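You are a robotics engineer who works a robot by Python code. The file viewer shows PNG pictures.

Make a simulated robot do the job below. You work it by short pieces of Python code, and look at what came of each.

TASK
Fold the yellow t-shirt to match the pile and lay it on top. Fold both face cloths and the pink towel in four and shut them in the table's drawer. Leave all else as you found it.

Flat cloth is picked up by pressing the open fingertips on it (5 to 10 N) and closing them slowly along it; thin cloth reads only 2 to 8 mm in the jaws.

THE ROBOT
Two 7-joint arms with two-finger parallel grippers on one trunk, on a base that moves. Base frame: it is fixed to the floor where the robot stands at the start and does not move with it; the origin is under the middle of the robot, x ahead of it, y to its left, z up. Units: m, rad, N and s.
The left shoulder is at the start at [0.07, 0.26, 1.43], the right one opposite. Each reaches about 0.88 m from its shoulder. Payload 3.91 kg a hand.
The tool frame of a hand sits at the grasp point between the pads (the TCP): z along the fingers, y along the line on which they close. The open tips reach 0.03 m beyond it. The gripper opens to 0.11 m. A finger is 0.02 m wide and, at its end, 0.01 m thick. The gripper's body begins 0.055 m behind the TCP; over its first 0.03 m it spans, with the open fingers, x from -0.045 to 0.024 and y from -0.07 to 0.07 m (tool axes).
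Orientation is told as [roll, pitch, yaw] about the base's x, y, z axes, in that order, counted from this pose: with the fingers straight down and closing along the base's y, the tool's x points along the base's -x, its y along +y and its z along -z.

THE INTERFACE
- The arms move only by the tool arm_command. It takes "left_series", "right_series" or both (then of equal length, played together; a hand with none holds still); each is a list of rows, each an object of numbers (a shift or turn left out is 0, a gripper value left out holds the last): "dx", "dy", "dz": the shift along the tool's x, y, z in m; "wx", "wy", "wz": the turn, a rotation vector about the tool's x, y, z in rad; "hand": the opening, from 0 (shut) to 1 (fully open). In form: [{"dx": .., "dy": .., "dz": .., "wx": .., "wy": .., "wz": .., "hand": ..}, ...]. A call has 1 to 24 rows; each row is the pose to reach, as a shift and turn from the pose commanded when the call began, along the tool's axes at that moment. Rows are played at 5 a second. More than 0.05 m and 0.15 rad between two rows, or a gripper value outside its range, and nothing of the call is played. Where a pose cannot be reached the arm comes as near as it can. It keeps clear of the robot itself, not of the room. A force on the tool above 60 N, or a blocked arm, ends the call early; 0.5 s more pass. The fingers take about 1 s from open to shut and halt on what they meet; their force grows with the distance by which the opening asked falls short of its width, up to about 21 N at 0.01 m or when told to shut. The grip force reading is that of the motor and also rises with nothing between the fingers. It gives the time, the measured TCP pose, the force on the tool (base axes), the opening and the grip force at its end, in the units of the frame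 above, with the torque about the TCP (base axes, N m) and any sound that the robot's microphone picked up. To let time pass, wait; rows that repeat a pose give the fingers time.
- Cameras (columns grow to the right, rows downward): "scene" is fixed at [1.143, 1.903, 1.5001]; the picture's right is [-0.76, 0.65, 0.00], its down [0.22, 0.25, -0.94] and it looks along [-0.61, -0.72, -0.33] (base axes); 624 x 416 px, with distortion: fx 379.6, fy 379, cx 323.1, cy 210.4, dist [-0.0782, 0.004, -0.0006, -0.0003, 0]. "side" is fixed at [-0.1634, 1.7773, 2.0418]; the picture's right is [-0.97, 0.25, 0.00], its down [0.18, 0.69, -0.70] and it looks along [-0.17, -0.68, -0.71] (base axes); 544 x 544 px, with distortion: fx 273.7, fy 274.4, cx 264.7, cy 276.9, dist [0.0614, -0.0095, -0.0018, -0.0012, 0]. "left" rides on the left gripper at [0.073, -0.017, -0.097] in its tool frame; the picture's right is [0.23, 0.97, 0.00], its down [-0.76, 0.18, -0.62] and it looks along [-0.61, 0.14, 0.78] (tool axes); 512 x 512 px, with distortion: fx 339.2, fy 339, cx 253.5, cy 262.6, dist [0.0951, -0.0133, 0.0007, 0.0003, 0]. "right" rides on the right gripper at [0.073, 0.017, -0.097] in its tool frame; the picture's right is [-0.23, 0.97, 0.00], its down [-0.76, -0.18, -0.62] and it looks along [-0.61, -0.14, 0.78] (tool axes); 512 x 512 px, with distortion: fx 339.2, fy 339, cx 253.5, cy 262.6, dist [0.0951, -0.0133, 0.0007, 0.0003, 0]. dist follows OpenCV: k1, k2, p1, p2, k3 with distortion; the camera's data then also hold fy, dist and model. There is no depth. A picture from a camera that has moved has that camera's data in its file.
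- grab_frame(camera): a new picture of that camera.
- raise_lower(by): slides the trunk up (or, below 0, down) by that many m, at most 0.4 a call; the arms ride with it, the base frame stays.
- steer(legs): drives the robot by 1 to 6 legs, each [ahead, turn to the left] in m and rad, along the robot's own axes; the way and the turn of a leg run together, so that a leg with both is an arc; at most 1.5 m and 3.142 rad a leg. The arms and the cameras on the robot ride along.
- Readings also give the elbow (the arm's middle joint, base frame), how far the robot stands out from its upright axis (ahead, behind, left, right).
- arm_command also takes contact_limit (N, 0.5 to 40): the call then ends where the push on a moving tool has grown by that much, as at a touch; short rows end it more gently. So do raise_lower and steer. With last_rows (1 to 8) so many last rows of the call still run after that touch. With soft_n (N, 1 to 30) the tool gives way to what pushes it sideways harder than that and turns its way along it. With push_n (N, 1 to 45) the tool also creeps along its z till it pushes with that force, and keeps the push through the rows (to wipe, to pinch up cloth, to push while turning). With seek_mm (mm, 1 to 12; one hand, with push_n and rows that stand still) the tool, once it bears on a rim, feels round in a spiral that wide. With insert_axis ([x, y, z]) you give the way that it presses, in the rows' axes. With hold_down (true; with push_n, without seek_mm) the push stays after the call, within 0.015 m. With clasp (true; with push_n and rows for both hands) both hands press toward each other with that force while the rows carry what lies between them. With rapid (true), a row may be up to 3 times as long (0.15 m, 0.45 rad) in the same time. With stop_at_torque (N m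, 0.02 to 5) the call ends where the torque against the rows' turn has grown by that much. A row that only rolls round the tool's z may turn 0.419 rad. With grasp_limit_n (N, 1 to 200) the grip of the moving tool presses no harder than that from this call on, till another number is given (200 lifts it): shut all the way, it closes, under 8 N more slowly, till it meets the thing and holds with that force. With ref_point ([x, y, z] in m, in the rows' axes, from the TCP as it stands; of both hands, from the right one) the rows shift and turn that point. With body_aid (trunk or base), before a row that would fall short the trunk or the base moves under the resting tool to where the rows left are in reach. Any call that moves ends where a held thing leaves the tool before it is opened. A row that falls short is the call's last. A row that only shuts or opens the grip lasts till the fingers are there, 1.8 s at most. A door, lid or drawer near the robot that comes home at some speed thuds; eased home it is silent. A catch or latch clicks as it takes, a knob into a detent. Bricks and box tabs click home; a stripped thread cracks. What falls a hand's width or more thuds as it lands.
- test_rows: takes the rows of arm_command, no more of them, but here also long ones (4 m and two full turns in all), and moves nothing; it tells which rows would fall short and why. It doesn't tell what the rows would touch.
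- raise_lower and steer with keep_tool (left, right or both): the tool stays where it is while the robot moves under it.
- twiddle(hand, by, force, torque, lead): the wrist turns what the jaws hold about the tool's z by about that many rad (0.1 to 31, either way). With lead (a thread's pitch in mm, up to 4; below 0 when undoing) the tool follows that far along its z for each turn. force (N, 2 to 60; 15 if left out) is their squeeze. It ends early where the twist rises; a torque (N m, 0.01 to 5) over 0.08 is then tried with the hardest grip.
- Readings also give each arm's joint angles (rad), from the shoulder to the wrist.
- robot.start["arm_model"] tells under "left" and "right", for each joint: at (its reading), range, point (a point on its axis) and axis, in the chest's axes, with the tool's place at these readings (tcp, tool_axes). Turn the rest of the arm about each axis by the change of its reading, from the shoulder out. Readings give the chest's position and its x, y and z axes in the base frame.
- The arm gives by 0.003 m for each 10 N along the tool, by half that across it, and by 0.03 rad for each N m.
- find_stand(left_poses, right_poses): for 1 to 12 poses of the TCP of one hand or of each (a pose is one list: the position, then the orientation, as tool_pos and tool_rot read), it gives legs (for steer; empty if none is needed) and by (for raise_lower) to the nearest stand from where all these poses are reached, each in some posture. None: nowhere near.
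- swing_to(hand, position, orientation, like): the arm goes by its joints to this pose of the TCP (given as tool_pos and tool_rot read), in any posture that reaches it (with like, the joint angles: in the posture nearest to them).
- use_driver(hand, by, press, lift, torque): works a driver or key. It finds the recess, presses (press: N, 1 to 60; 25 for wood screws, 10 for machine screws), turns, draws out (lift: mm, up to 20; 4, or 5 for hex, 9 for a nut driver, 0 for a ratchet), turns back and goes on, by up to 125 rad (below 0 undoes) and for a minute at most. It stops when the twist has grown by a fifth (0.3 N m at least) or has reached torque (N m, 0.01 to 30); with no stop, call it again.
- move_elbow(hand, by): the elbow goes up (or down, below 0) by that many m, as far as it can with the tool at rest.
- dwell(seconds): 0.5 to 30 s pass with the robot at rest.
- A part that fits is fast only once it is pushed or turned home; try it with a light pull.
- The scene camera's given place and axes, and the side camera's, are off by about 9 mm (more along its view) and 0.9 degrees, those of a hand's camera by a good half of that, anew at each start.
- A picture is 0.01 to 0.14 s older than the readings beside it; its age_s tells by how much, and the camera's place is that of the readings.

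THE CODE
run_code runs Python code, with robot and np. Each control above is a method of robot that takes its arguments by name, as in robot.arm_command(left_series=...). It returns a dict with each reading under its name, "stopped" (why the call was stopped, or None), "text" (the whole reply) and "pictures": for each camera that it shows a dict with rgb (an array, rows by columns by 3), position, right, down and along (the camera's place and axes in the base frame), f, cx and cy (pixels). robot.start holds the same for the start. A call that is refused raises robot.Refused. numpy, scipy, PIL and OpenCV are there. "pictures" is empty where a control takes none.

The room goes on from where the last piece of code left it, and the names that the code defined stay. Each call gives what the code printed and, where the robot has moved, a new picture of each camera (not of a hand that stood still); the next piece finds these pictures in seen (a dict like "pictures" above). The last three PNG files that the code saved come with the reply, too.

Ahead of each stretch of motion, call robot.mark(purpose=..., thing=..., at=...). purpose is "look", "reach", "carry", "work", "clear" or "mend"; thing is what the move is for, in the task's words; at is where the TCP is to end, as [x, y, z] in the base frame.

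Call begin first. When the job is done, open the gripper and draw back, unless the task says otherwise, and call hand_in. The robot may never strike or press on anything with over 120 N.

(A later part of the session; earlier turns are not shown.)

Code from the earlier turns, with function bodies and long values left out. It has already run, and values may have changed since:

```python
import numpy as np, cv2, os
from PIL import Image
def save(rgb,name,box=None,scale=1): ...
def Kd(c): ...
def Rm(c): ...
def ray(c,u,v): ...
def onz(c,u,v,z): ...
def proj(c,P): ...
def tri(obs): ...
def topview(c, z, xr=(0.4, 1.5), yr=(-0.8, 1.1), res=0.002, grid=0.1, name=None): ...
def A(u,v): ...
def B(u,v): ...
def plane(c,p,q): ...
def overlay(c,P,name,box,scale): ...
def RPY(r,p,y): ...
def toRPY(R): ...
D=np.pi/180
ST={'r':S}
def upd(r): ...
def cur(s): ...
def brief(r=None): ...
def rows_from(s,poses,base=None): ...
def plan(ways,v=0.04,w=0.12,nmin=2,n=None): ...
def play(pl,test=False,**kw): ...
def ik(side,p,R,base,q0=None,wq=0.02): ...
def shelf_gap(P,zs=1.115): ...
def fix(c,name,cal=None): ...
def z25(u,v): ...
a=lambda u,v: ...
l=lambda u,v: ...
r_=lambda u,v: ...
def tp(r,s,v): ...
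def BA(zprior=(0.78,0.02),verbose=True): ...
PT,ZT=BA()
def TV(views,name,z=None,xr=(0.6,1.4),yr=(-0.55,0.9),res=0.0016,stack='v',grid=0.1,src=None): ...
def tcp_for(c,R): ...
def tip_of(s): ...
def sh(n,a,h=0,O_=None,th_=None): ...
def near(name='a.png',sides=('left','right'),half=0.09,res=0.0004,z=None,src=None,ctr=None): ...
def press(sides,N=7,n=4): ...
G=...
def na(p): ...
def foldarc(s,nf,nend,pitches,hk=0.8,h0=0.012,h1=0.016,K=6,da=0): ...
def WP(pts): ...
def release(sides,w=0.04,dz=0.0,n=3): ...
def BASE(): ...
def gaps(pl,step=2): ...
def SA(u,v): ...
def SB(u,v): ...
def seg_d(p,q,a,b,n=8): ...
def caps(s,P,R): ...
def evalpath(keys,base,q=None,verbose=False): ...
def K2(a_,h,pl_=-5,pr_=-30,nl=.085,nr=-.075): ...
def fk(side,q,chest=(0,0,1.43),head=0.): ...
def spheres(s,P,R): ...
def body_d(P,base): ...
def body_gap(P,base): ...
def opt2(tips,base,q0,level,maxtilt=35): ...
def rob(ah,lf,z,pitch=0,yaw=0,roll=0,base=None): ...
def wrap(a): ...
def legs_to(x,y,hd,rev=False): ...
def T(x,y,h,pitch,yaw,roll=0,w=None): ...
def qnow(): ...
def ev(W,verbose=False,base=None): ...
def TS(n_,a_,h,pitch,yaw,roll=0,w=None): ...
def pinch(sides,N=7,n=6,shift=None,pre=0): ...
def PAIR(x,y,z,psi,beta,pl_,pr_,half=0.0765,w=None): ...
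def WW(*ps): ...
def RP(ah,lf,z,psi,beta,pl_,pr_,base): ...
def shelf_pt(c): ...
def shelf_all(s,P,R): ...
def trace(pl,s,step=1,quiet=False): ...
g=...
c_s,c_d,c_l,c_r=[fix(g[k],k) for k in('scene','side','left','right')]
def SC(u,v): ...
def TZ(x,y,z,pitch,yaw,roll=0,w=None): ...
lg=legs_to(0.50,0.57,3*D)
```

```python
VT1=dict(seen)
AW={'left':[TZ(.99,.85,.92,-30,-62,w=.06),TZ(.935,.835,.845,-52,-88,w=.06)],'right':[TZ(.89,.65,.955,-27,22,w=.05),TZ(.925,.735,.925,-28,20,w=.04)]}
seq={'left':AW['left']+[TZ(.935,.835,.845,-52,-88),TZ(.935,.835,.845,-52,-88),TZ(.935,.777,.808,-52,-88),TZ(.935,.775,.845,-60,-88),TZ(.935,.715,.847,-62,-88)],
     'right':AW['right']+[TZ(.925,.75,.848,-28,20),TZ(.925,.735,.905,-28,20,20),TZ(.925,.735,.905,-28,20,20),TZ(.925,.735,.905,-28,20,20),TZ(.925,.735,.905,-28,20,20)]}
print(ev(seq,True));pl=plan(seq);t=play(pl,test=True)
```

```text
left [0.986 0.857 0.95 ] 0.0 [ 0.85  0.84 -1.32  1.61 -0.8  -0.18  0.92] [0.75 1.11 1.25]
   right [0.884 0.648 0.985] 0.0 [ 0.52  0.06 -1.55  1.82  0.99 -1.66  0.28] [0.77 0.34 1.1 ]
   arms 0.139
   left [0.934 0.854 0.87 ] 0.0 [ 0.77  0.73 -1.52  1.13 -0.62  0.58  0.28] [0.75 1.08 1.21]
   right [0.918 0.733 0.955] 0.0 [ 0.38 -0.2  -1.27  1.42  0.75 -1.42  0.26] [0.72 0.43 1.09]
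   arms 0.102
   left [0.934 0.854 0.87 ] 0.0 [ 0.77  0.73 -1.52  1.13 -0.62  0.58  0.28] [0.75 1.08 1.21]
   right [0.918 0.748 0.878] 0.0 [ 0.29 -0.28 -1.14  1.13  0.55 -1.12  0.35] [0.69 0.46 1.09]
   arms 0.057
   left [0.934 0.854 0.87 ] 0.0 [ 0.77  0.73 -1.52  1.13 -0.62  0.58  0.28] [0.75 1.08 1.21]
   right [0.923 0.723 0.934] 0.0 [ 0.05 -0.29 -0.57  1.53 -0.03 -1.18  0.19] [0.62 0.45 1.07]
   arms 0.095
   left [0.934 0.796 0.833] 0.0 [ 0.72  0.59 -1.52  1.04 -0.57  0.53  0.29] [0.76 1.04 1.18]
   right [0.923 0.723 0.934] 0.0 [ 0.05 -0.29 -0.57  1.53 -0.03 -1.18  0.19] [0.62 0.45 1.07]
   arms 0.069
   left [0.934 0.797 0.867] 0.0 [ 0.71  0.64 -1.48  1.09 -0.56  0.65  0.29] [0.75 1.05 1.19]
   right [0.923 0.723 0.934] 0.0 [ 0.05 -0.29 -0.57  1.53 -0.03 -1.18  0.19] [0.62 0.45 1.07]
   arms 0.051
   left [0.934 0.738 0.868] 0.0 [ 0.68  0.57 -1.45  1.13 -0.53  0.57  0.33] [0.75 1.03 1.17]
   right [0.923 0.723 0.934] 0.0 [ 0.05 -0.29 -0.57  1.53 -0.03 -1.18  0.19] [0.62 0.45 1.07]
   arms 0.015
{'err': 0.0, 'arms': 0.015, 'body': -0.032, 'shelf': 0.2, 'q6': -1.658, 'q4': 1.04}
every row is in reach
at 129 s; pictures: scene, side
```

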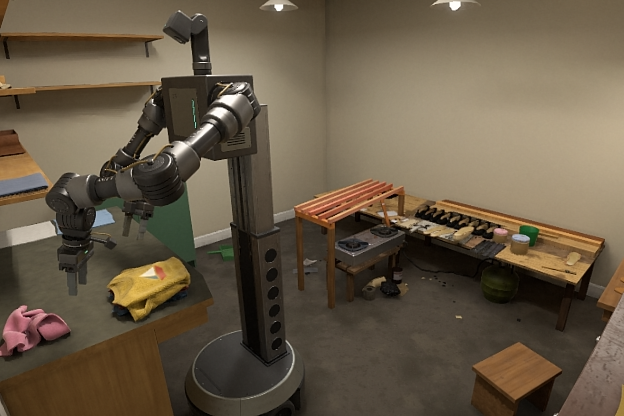

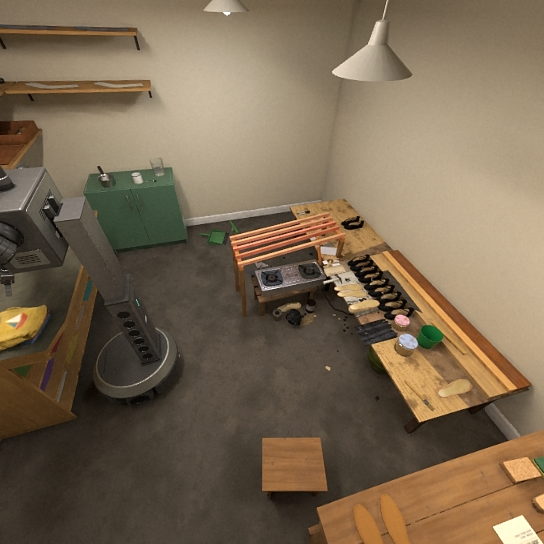

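```python
play(plan(AW));brief();g=G();save(g['left']['rgb'],'a.png',(0,0,512,340),2.2);save(g['right']['rgb'],'b.png',(0,0,512,340),2.2)
```

```text
t 133.8 stopped None base [0.4947, 0.5773, 0.061] chest z 1.4296
  left [0.9337 0.8542 0.8702] [  0.  -52.2 -88.2] F [2.1, 0.8, -1.1] w 0.0607 g 0.1 elb [0.744, 1.078, 1.207]
  right [0.9179 0.7332 0.9557] [ -0.2 -27.8  20.1] F [-0.1, 0.6, 0.4] w 0.0414 g 0.1 elb [0.743, 0.409, 1.098]
at 134 s; pictures: scene, right, left, side, a.png, b.png
```

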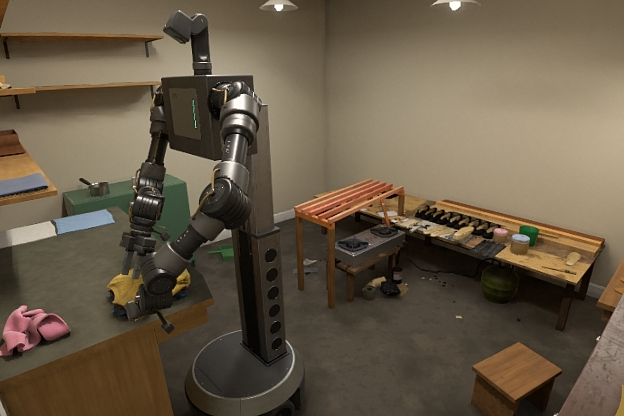

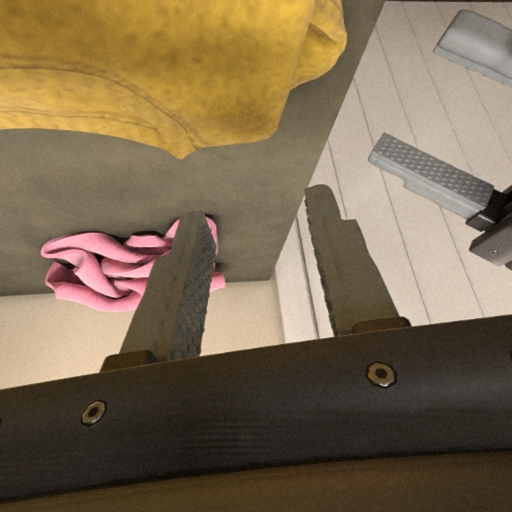

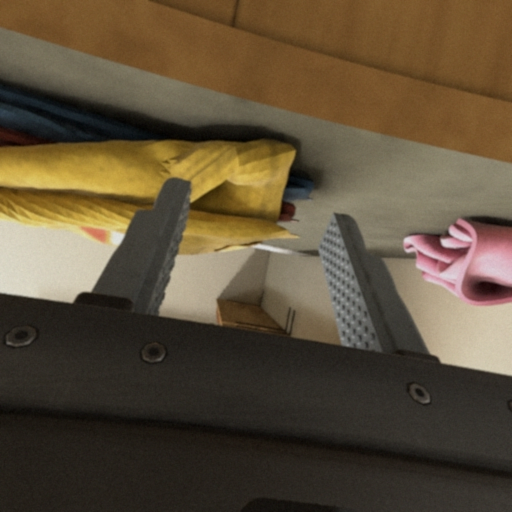

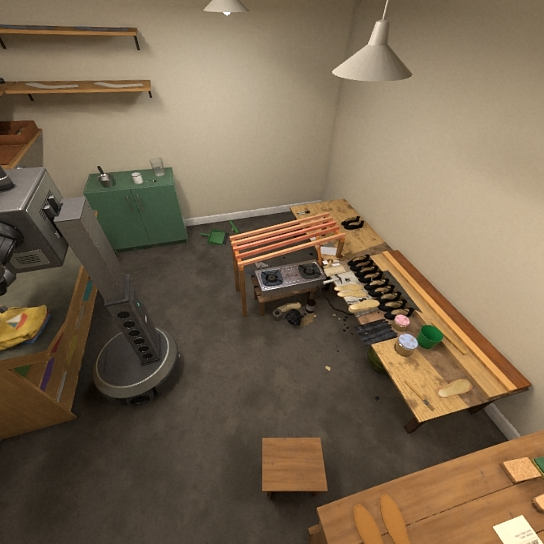

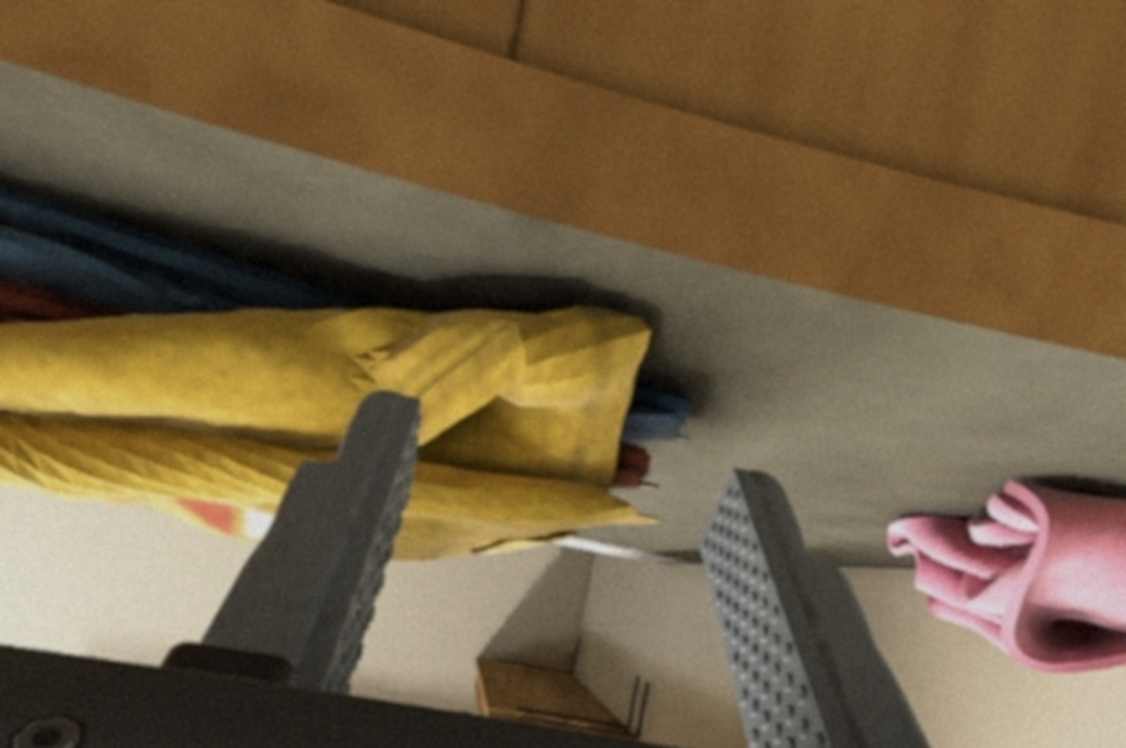

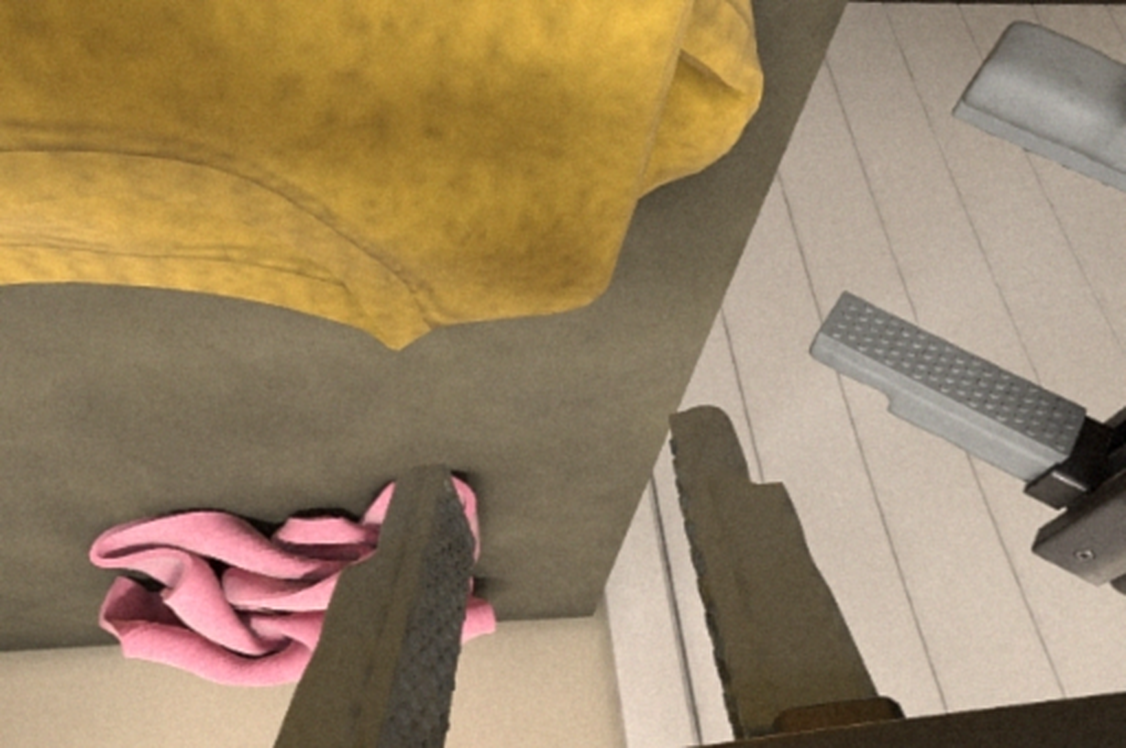

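```python
c_l,c_r=fix(g['left'],'left'),fix(g['right'],'right');VT2=dict(g)
def Lp(u,v): return (c_l,u/2.2-.27,v/2.2-.27)
def Rq(u,v): return (c_r,u/2.2-.27,v/2.2-.27)
for nme,ob in {'shoulder':[Lp(606,489),Rq(603,297)],'neck':[Lp(657,521),Rq(398,351)],'hemcorner':[Lp(651,328),Rq(738,140)],'flapedge':[Lp(502,397),Rq(735,92)],'under':[Lp(422,446),Rq(680,50)],'out':[Lp(520,322),Rq(763,85)]}.items():
    p,e=tri(ob);print(nme,p.round(3),e)
for uv in[(420,463),(500,475),(300,440),(150,420)]:
    o,r=ray(*Lp(*uv));print(uv,(o+r*(0.753-o[1])/r[1]).round(3))
for uv in[(660,130),(685,20)]: print(onz(*Rq(*uv),0.852).round(3))
```

```text
shoulder [0.96  0.762 0.847] [0.0047, 0.0047]
neck [0.991 0.705 0.845] [0.0009, 0.0009]
hemcorner [0.949 0.804 0.808] [0.0023, 0.0023]
flapedge [0.92  0.788 0.829] [0.0001, 0.0001]
under [0.903 0.767 0.843] [0.001, 0.001]
out [0.923 0.8   0.816] [0.0031, 0.0031]
(420, 463) [0.902 0.753 0.846]
(500, 475) [0.925 0.753 0.844]
(300, 440) [0.868 0.753 0.846]
(150, 420) [0.83  0.753 0.849]
[0.915 0.765 0.852]
[0.894 0.764 0.852]
at 134 s; pictures: none, as the robot has not moved
```

```python
play(plan({'right':[TZ(.934,.752,.875,-28,20),TZ(.935,.753,.8455,-28,20)]},v=0.02));print(ST['r']['right_contact_force'],tip_of('right'))
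def close(sides,n=4,shift=None):
    ser={}
    for s in sides:
        h0=ST['r'][s+'_grip_width']/0.11; R=cur(s)[1]
        sv=R.T@np.array(shift[s]) if shift and s in shift else np.zeros(3)
        ser[s+'_series']=[dict(hand=float(h0*(1-f)),dx=float(sv[0]*f),dy=float(sv[1]*f),dz=float(sv[2]*f)) for f in list(np.arange(1,n+1)/n)+[1]]
    r=upd(robot.arm_command(**ser))
    print('close:',r['stopped'],[(s,tip_of(s).round(4),r[s+'_contact_force'],r[s+'_grip_width'],r[s+'_grasp_force']) for s in sides]); return r
close(['right'],shift={'right':[0.003,-0.010,0]})
g=G('left');save(g['left']['rgb'],'a.png',(0,0,512,340),2.2)
```

```text
[-0.2, -0.2, 5.6] [0.93497337 0.75358567 0.84729354]
close: None [('right', array([0.9381, 0.7455, 0.8474]), [0.2, 3.1, 5.7], 0.0043, 21.4)]
at 138 s; pictures: scene, right, side, a.png
```

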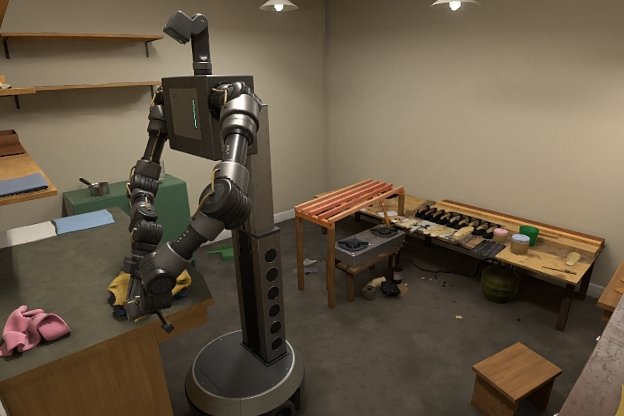

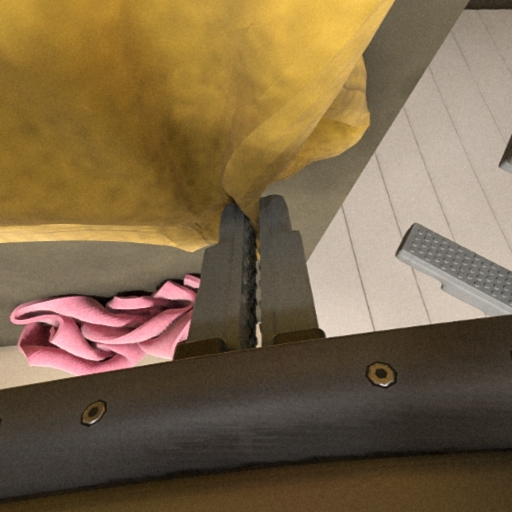

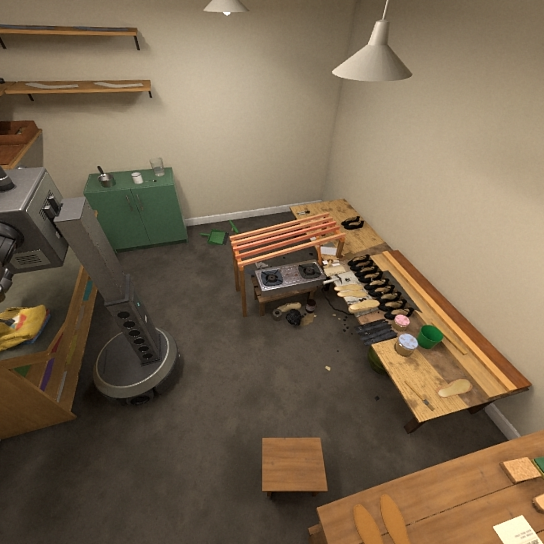

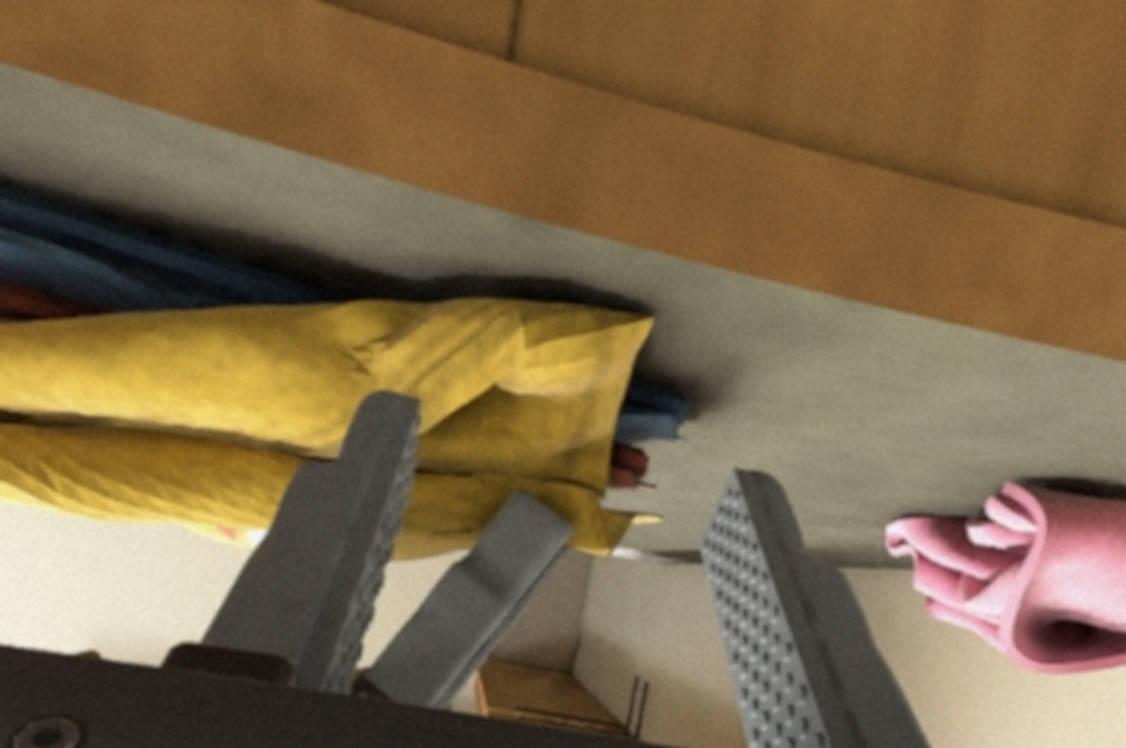

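```python
W={'right':[TZ(.935,.741,.872,-28,20,8),TZ(.925,.725,.902,-28,20,20)],'left':[TZ(.933,.81,.825,-52,-88),TZ(.932,.783,.807,-52,-88)]}
pl=plan(W,v=0.015);t=play(pl,test=True)
if 'every row' in t['text']:
    play(pl);brief();g=G('left','right');save(g['left']['rgb'],'a.png',(0,0,512,340),2.2)
```

```text
every row is in reach
t 140.2 stopped None base [0.4947, 0.5773, 0.061] chest z 1.429
  left [0.9312 0.8018 0.8316] [ -0.1 -52.2 -88.1] F [2.3, 1.0, -0.9] w 0.0607 g 0.1 elb [0.753, 1.037, 1.176]
  right [0.9237 0.7115 0.9283] [ 19.7 -28.1  20.1] F [-0.1, 0.4, 0.4] w 0.0041 g 20.7 elb [0.728, 0.353, 1.08]
at 141 s; pictures: scene, right, left, side, a.png
```

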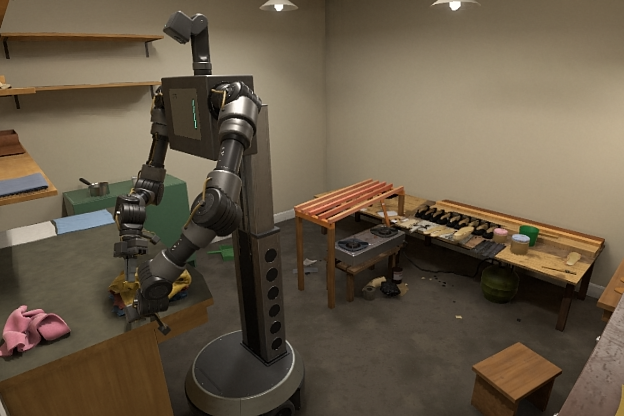

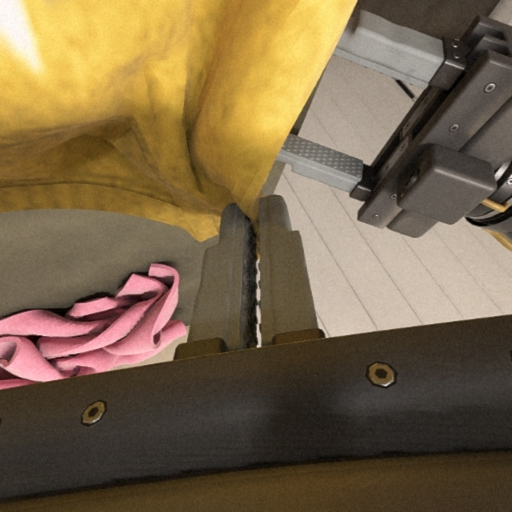

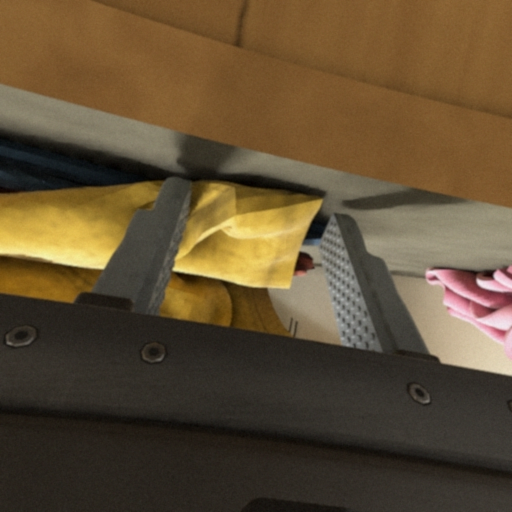

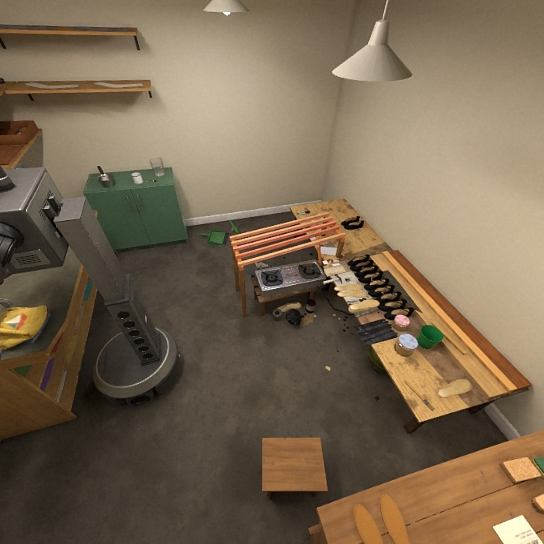

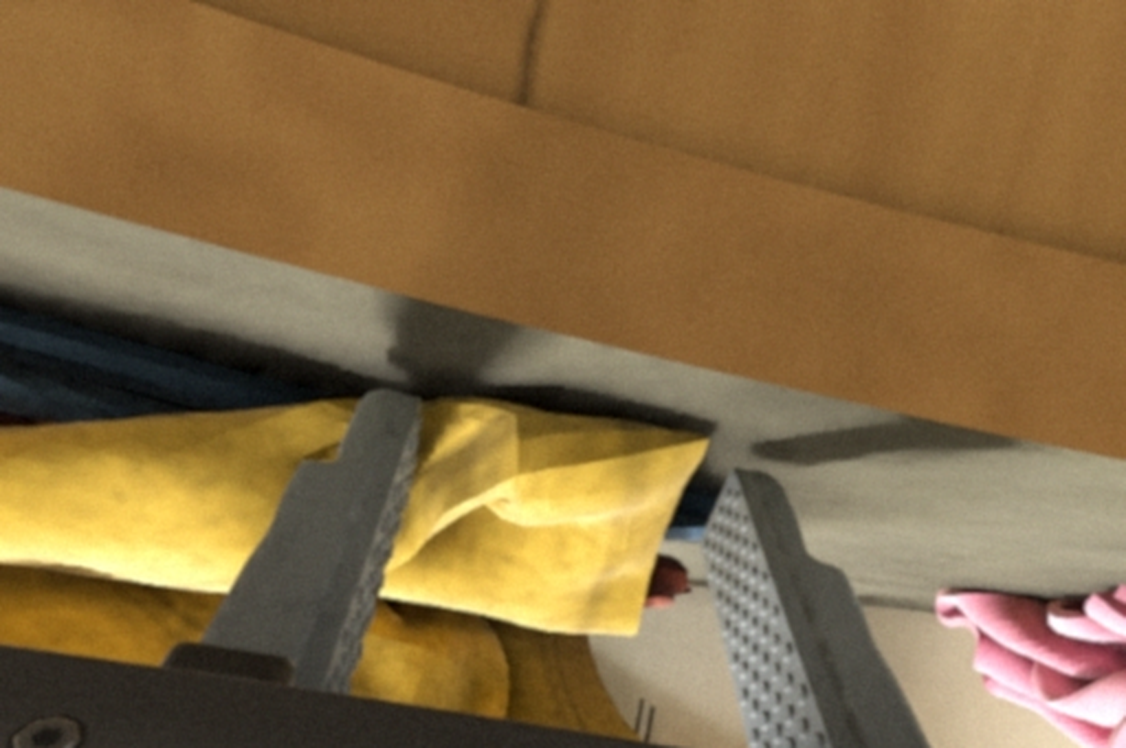

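```python
close(['left'],n=5)
pl=plan({'left':[TZ(.931,.781,.832,-56,-88),TZ(.930,.765,.852,-62,-88)]},v=0.015);pl={s:[(p,R,0.0) for p,R,h in P] for s,P in pl.items()}
t=play(pl,test=True)
if 'every row' in t['text'] and ST['r']['left_grip_width']>0.002:
    play(pl);brief();g=G('left','right');save(g['left']['rgb'],'a.png',(0,0,512,340),2.2)
```

```text
close: None [('left', array([0.9314, 0.7831, 0.8074]), [2.3, 1.1, -0.9], 0.004, 20.5)]
every row is in reach
t 154.7 stopped None base [0.4947, 0.5773, 0.061] chest z 1.429
  left [0.9294 0.7878 0.8724] [ -0.7 -62.1 -87.7] F [2.8, 1.2, -1.4] w 0.004 g 21.3 elb [0.744, 1.05, 1.18]
  right [0.9228 0.7115 0.9284] [ 19.7 -28.1  20.2] F [0.0, 0.7, 0.5] w 0.0041 g 21.2 elb [0.727, 0.353, 1.08]
at 155 s; pictures: scene, left, side, a.png
```

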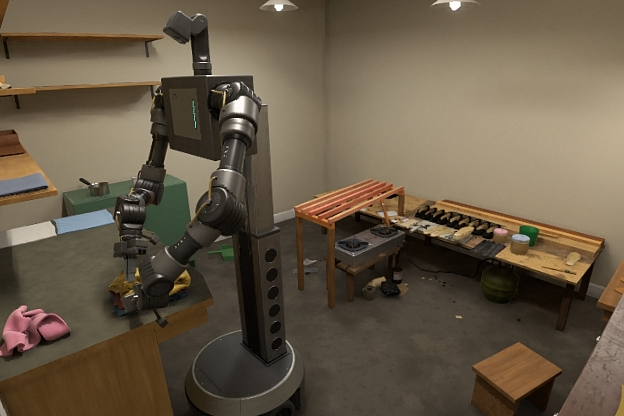

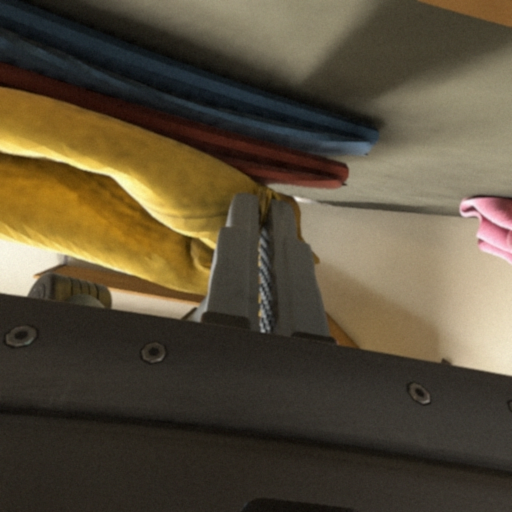

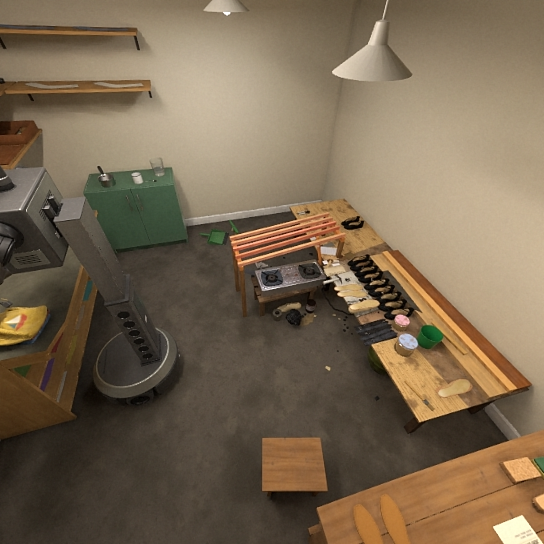

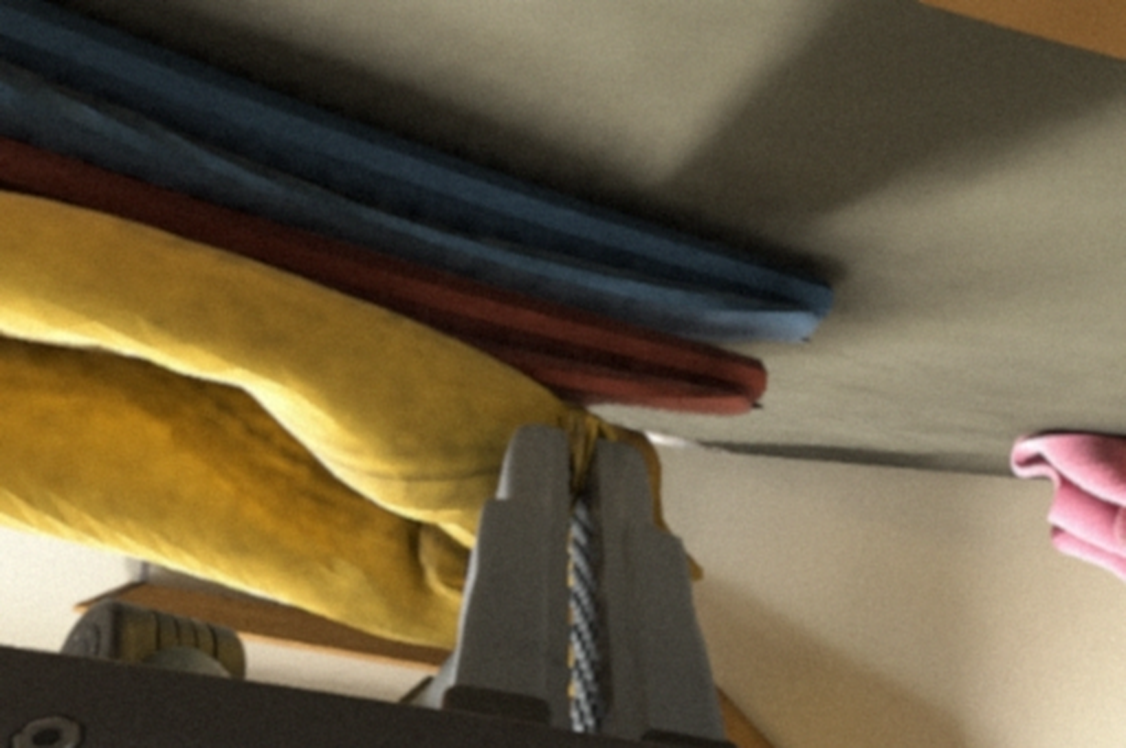

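```python
W={'left':[TZ(.931,.745,.861,-65,-88),TZ(.932,.712,.850,-66,-88)],'right':[TZ(.923,.716,.908,-28,20,22),TZ(.923,.712,.909,-28,20,23)]}
pl=plan(W,v=0.012);t=play(pl,test=True)
if 'every row' in t['text']:
    play(pl);brief();g=G('left','right');save(g['left']['rgb'],'a.png',(0,0,512,340),2.2)
```

```text
every row is in reach
t 156.9 stopped None base [0.4947, 0.5773, 0.061] chest z 1.4299
  left [0.9317 0.7363 0.8698] [  0.8 -65.8 -88.6] F [2.9, 1.5, -1.2] w 0.004 g 21.0 elb [0.746, 1.022, 1.161]
  right [0.9215 0.6988 0.9376] [ 23.1 -27.9  20. ] F [-0.1, 0.7, 0.3] w 0.0041 g 20.8 elb [0.722, 0.342, 1.078]
at 157 s; pictures: scene, right, left, side, a.png
```

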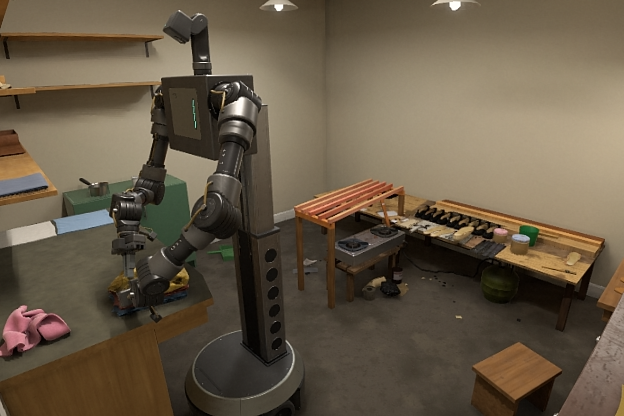

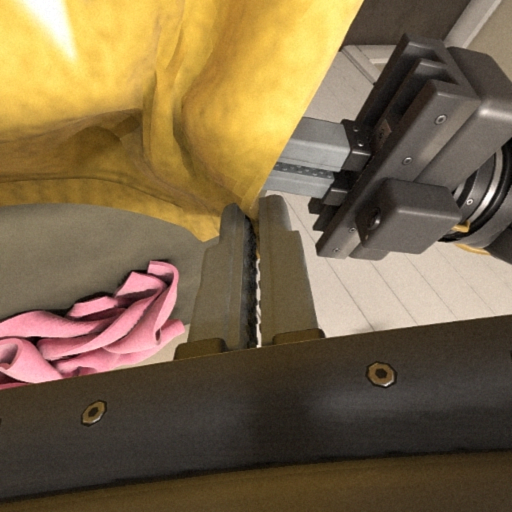

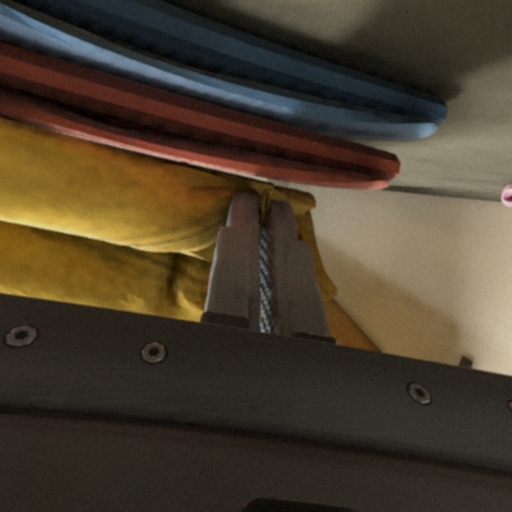

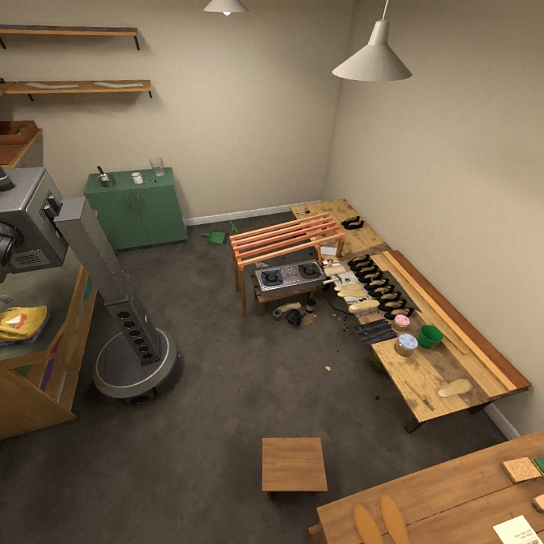

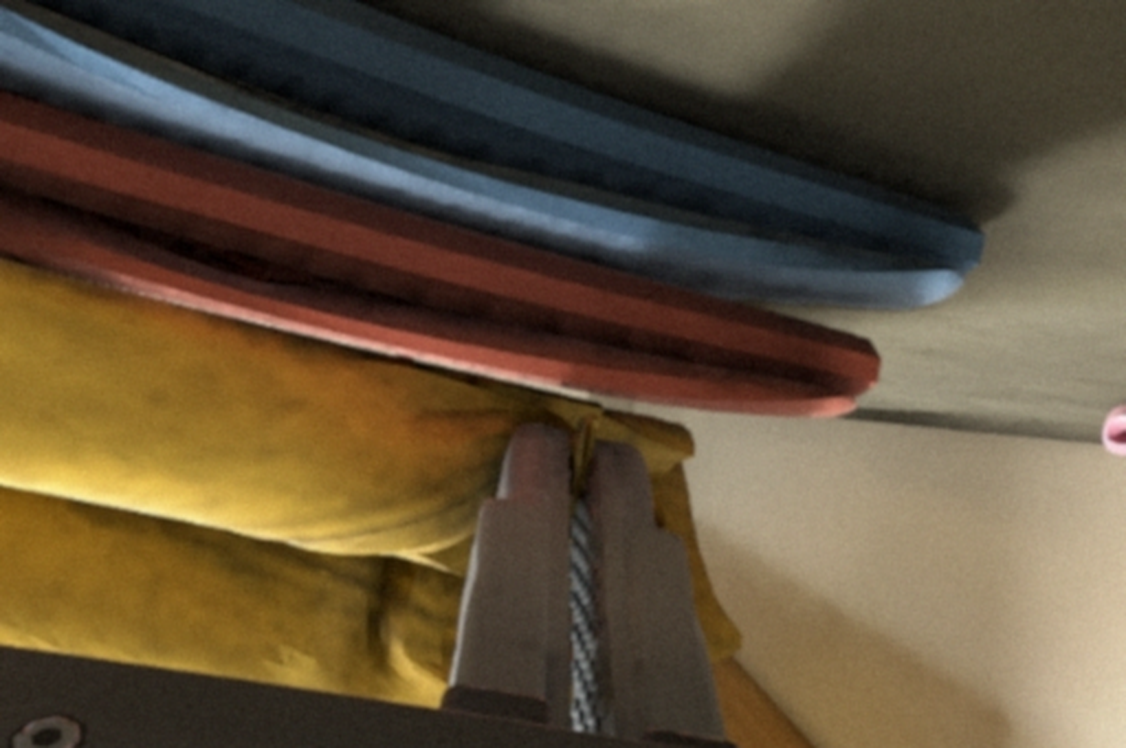

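```python
play(plan({'left':[TZ(.934,.718,.8455,-66,-88)]},n=2))
release(['left'],0.032,0.0)
W={'left':[TZ(.934,.775,.856,-64,-88),TZ(.945,.835,.875,-55,-85)],'right':[TZ(.926,.722,.902,-28,20,20),TZ(.938,.749,.862,-28,20,4)]}
pl=plan(W,v=0.02);t=play(pl,test=True)
if 'every row' in t['text']:
    play(pl);brief();g=G('left','right');save(g['left']['rgb'],'a.png',(0,0,512,340),2.2)
```

```text
every row is in reach
t 161.6 stopped None base [0.4947, 0.5773, 0.061] chest z 1.429
  left [0.9424 0.8555 0.8987] [ -1.  -55.1 -83.9] F [2.7, 0.8, -1.1] w 0.0319 g 0.0 elb [0.734, 1.094, 1.217]
  right [0.9324 0.7439 0.8923] [  4.2 -27.7  19.9] F [-0.4, 0.5, 0.8] w 0.0041 g 20.7 elb [0.762, 0.408, 1.107]
at 162 s; pictures: scene, right, left, side, a.png
```

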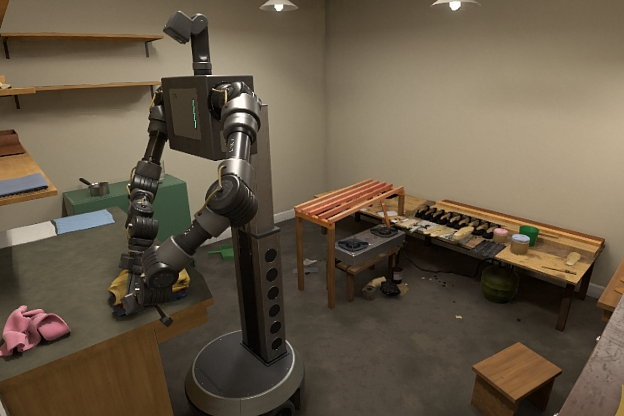

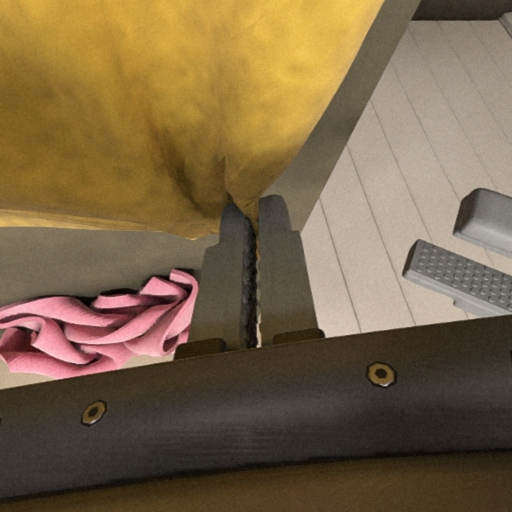

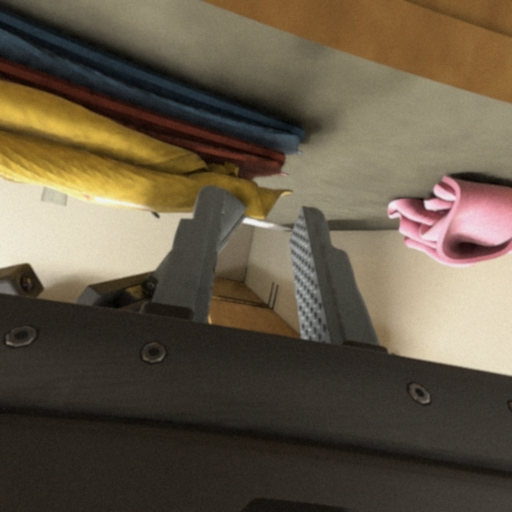

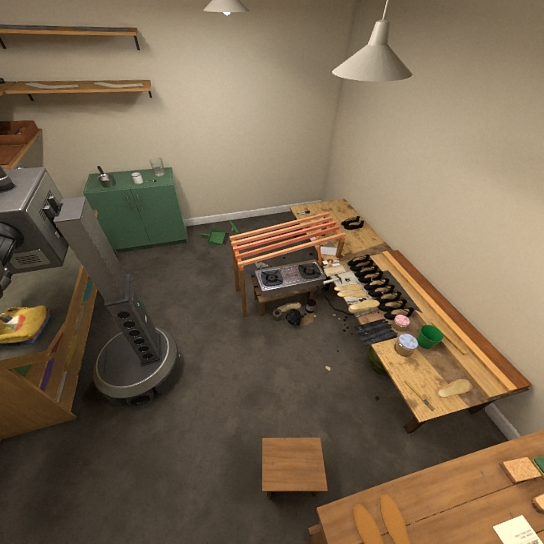

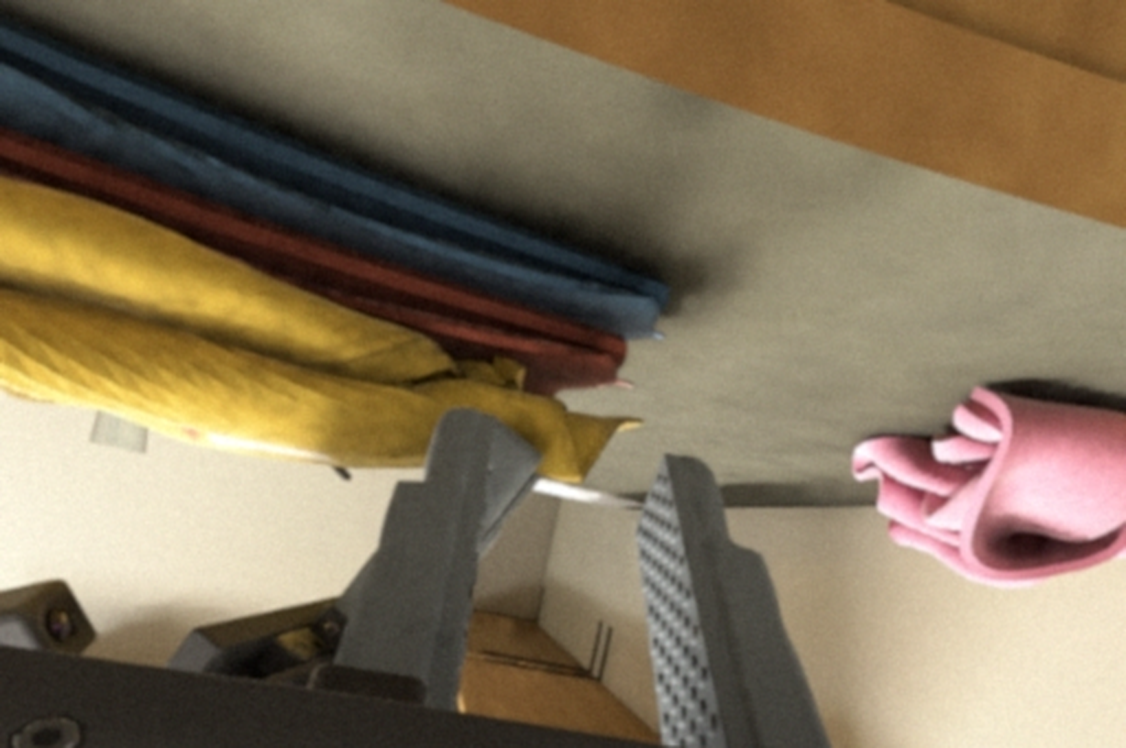

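```python
VT3=dict(g)
save(VT1['left']['rgb'],'a.png',(85,135,305,315),5)
ims=[Image.fromarray(np.asarray(v).astype(np.uint8)).crop(b).resize((1100,int(1100*(b[3]-b[1])/(b[2]-b[0]))),Image.LANCZOS) for v,b in[(VT1['right']['rgb'],(190,215,360,310)),(seen['right']['rgb'],(0,255,210,390))]]
Image.fromarray(np.vstack([np.array(i) for i in ims])).save('b.png')
save(seen['scene']['rgb'],'c.png',(0,295,85,365),12)
```

```text
at 162 s; pictures: a.png, b.png, c.png
```

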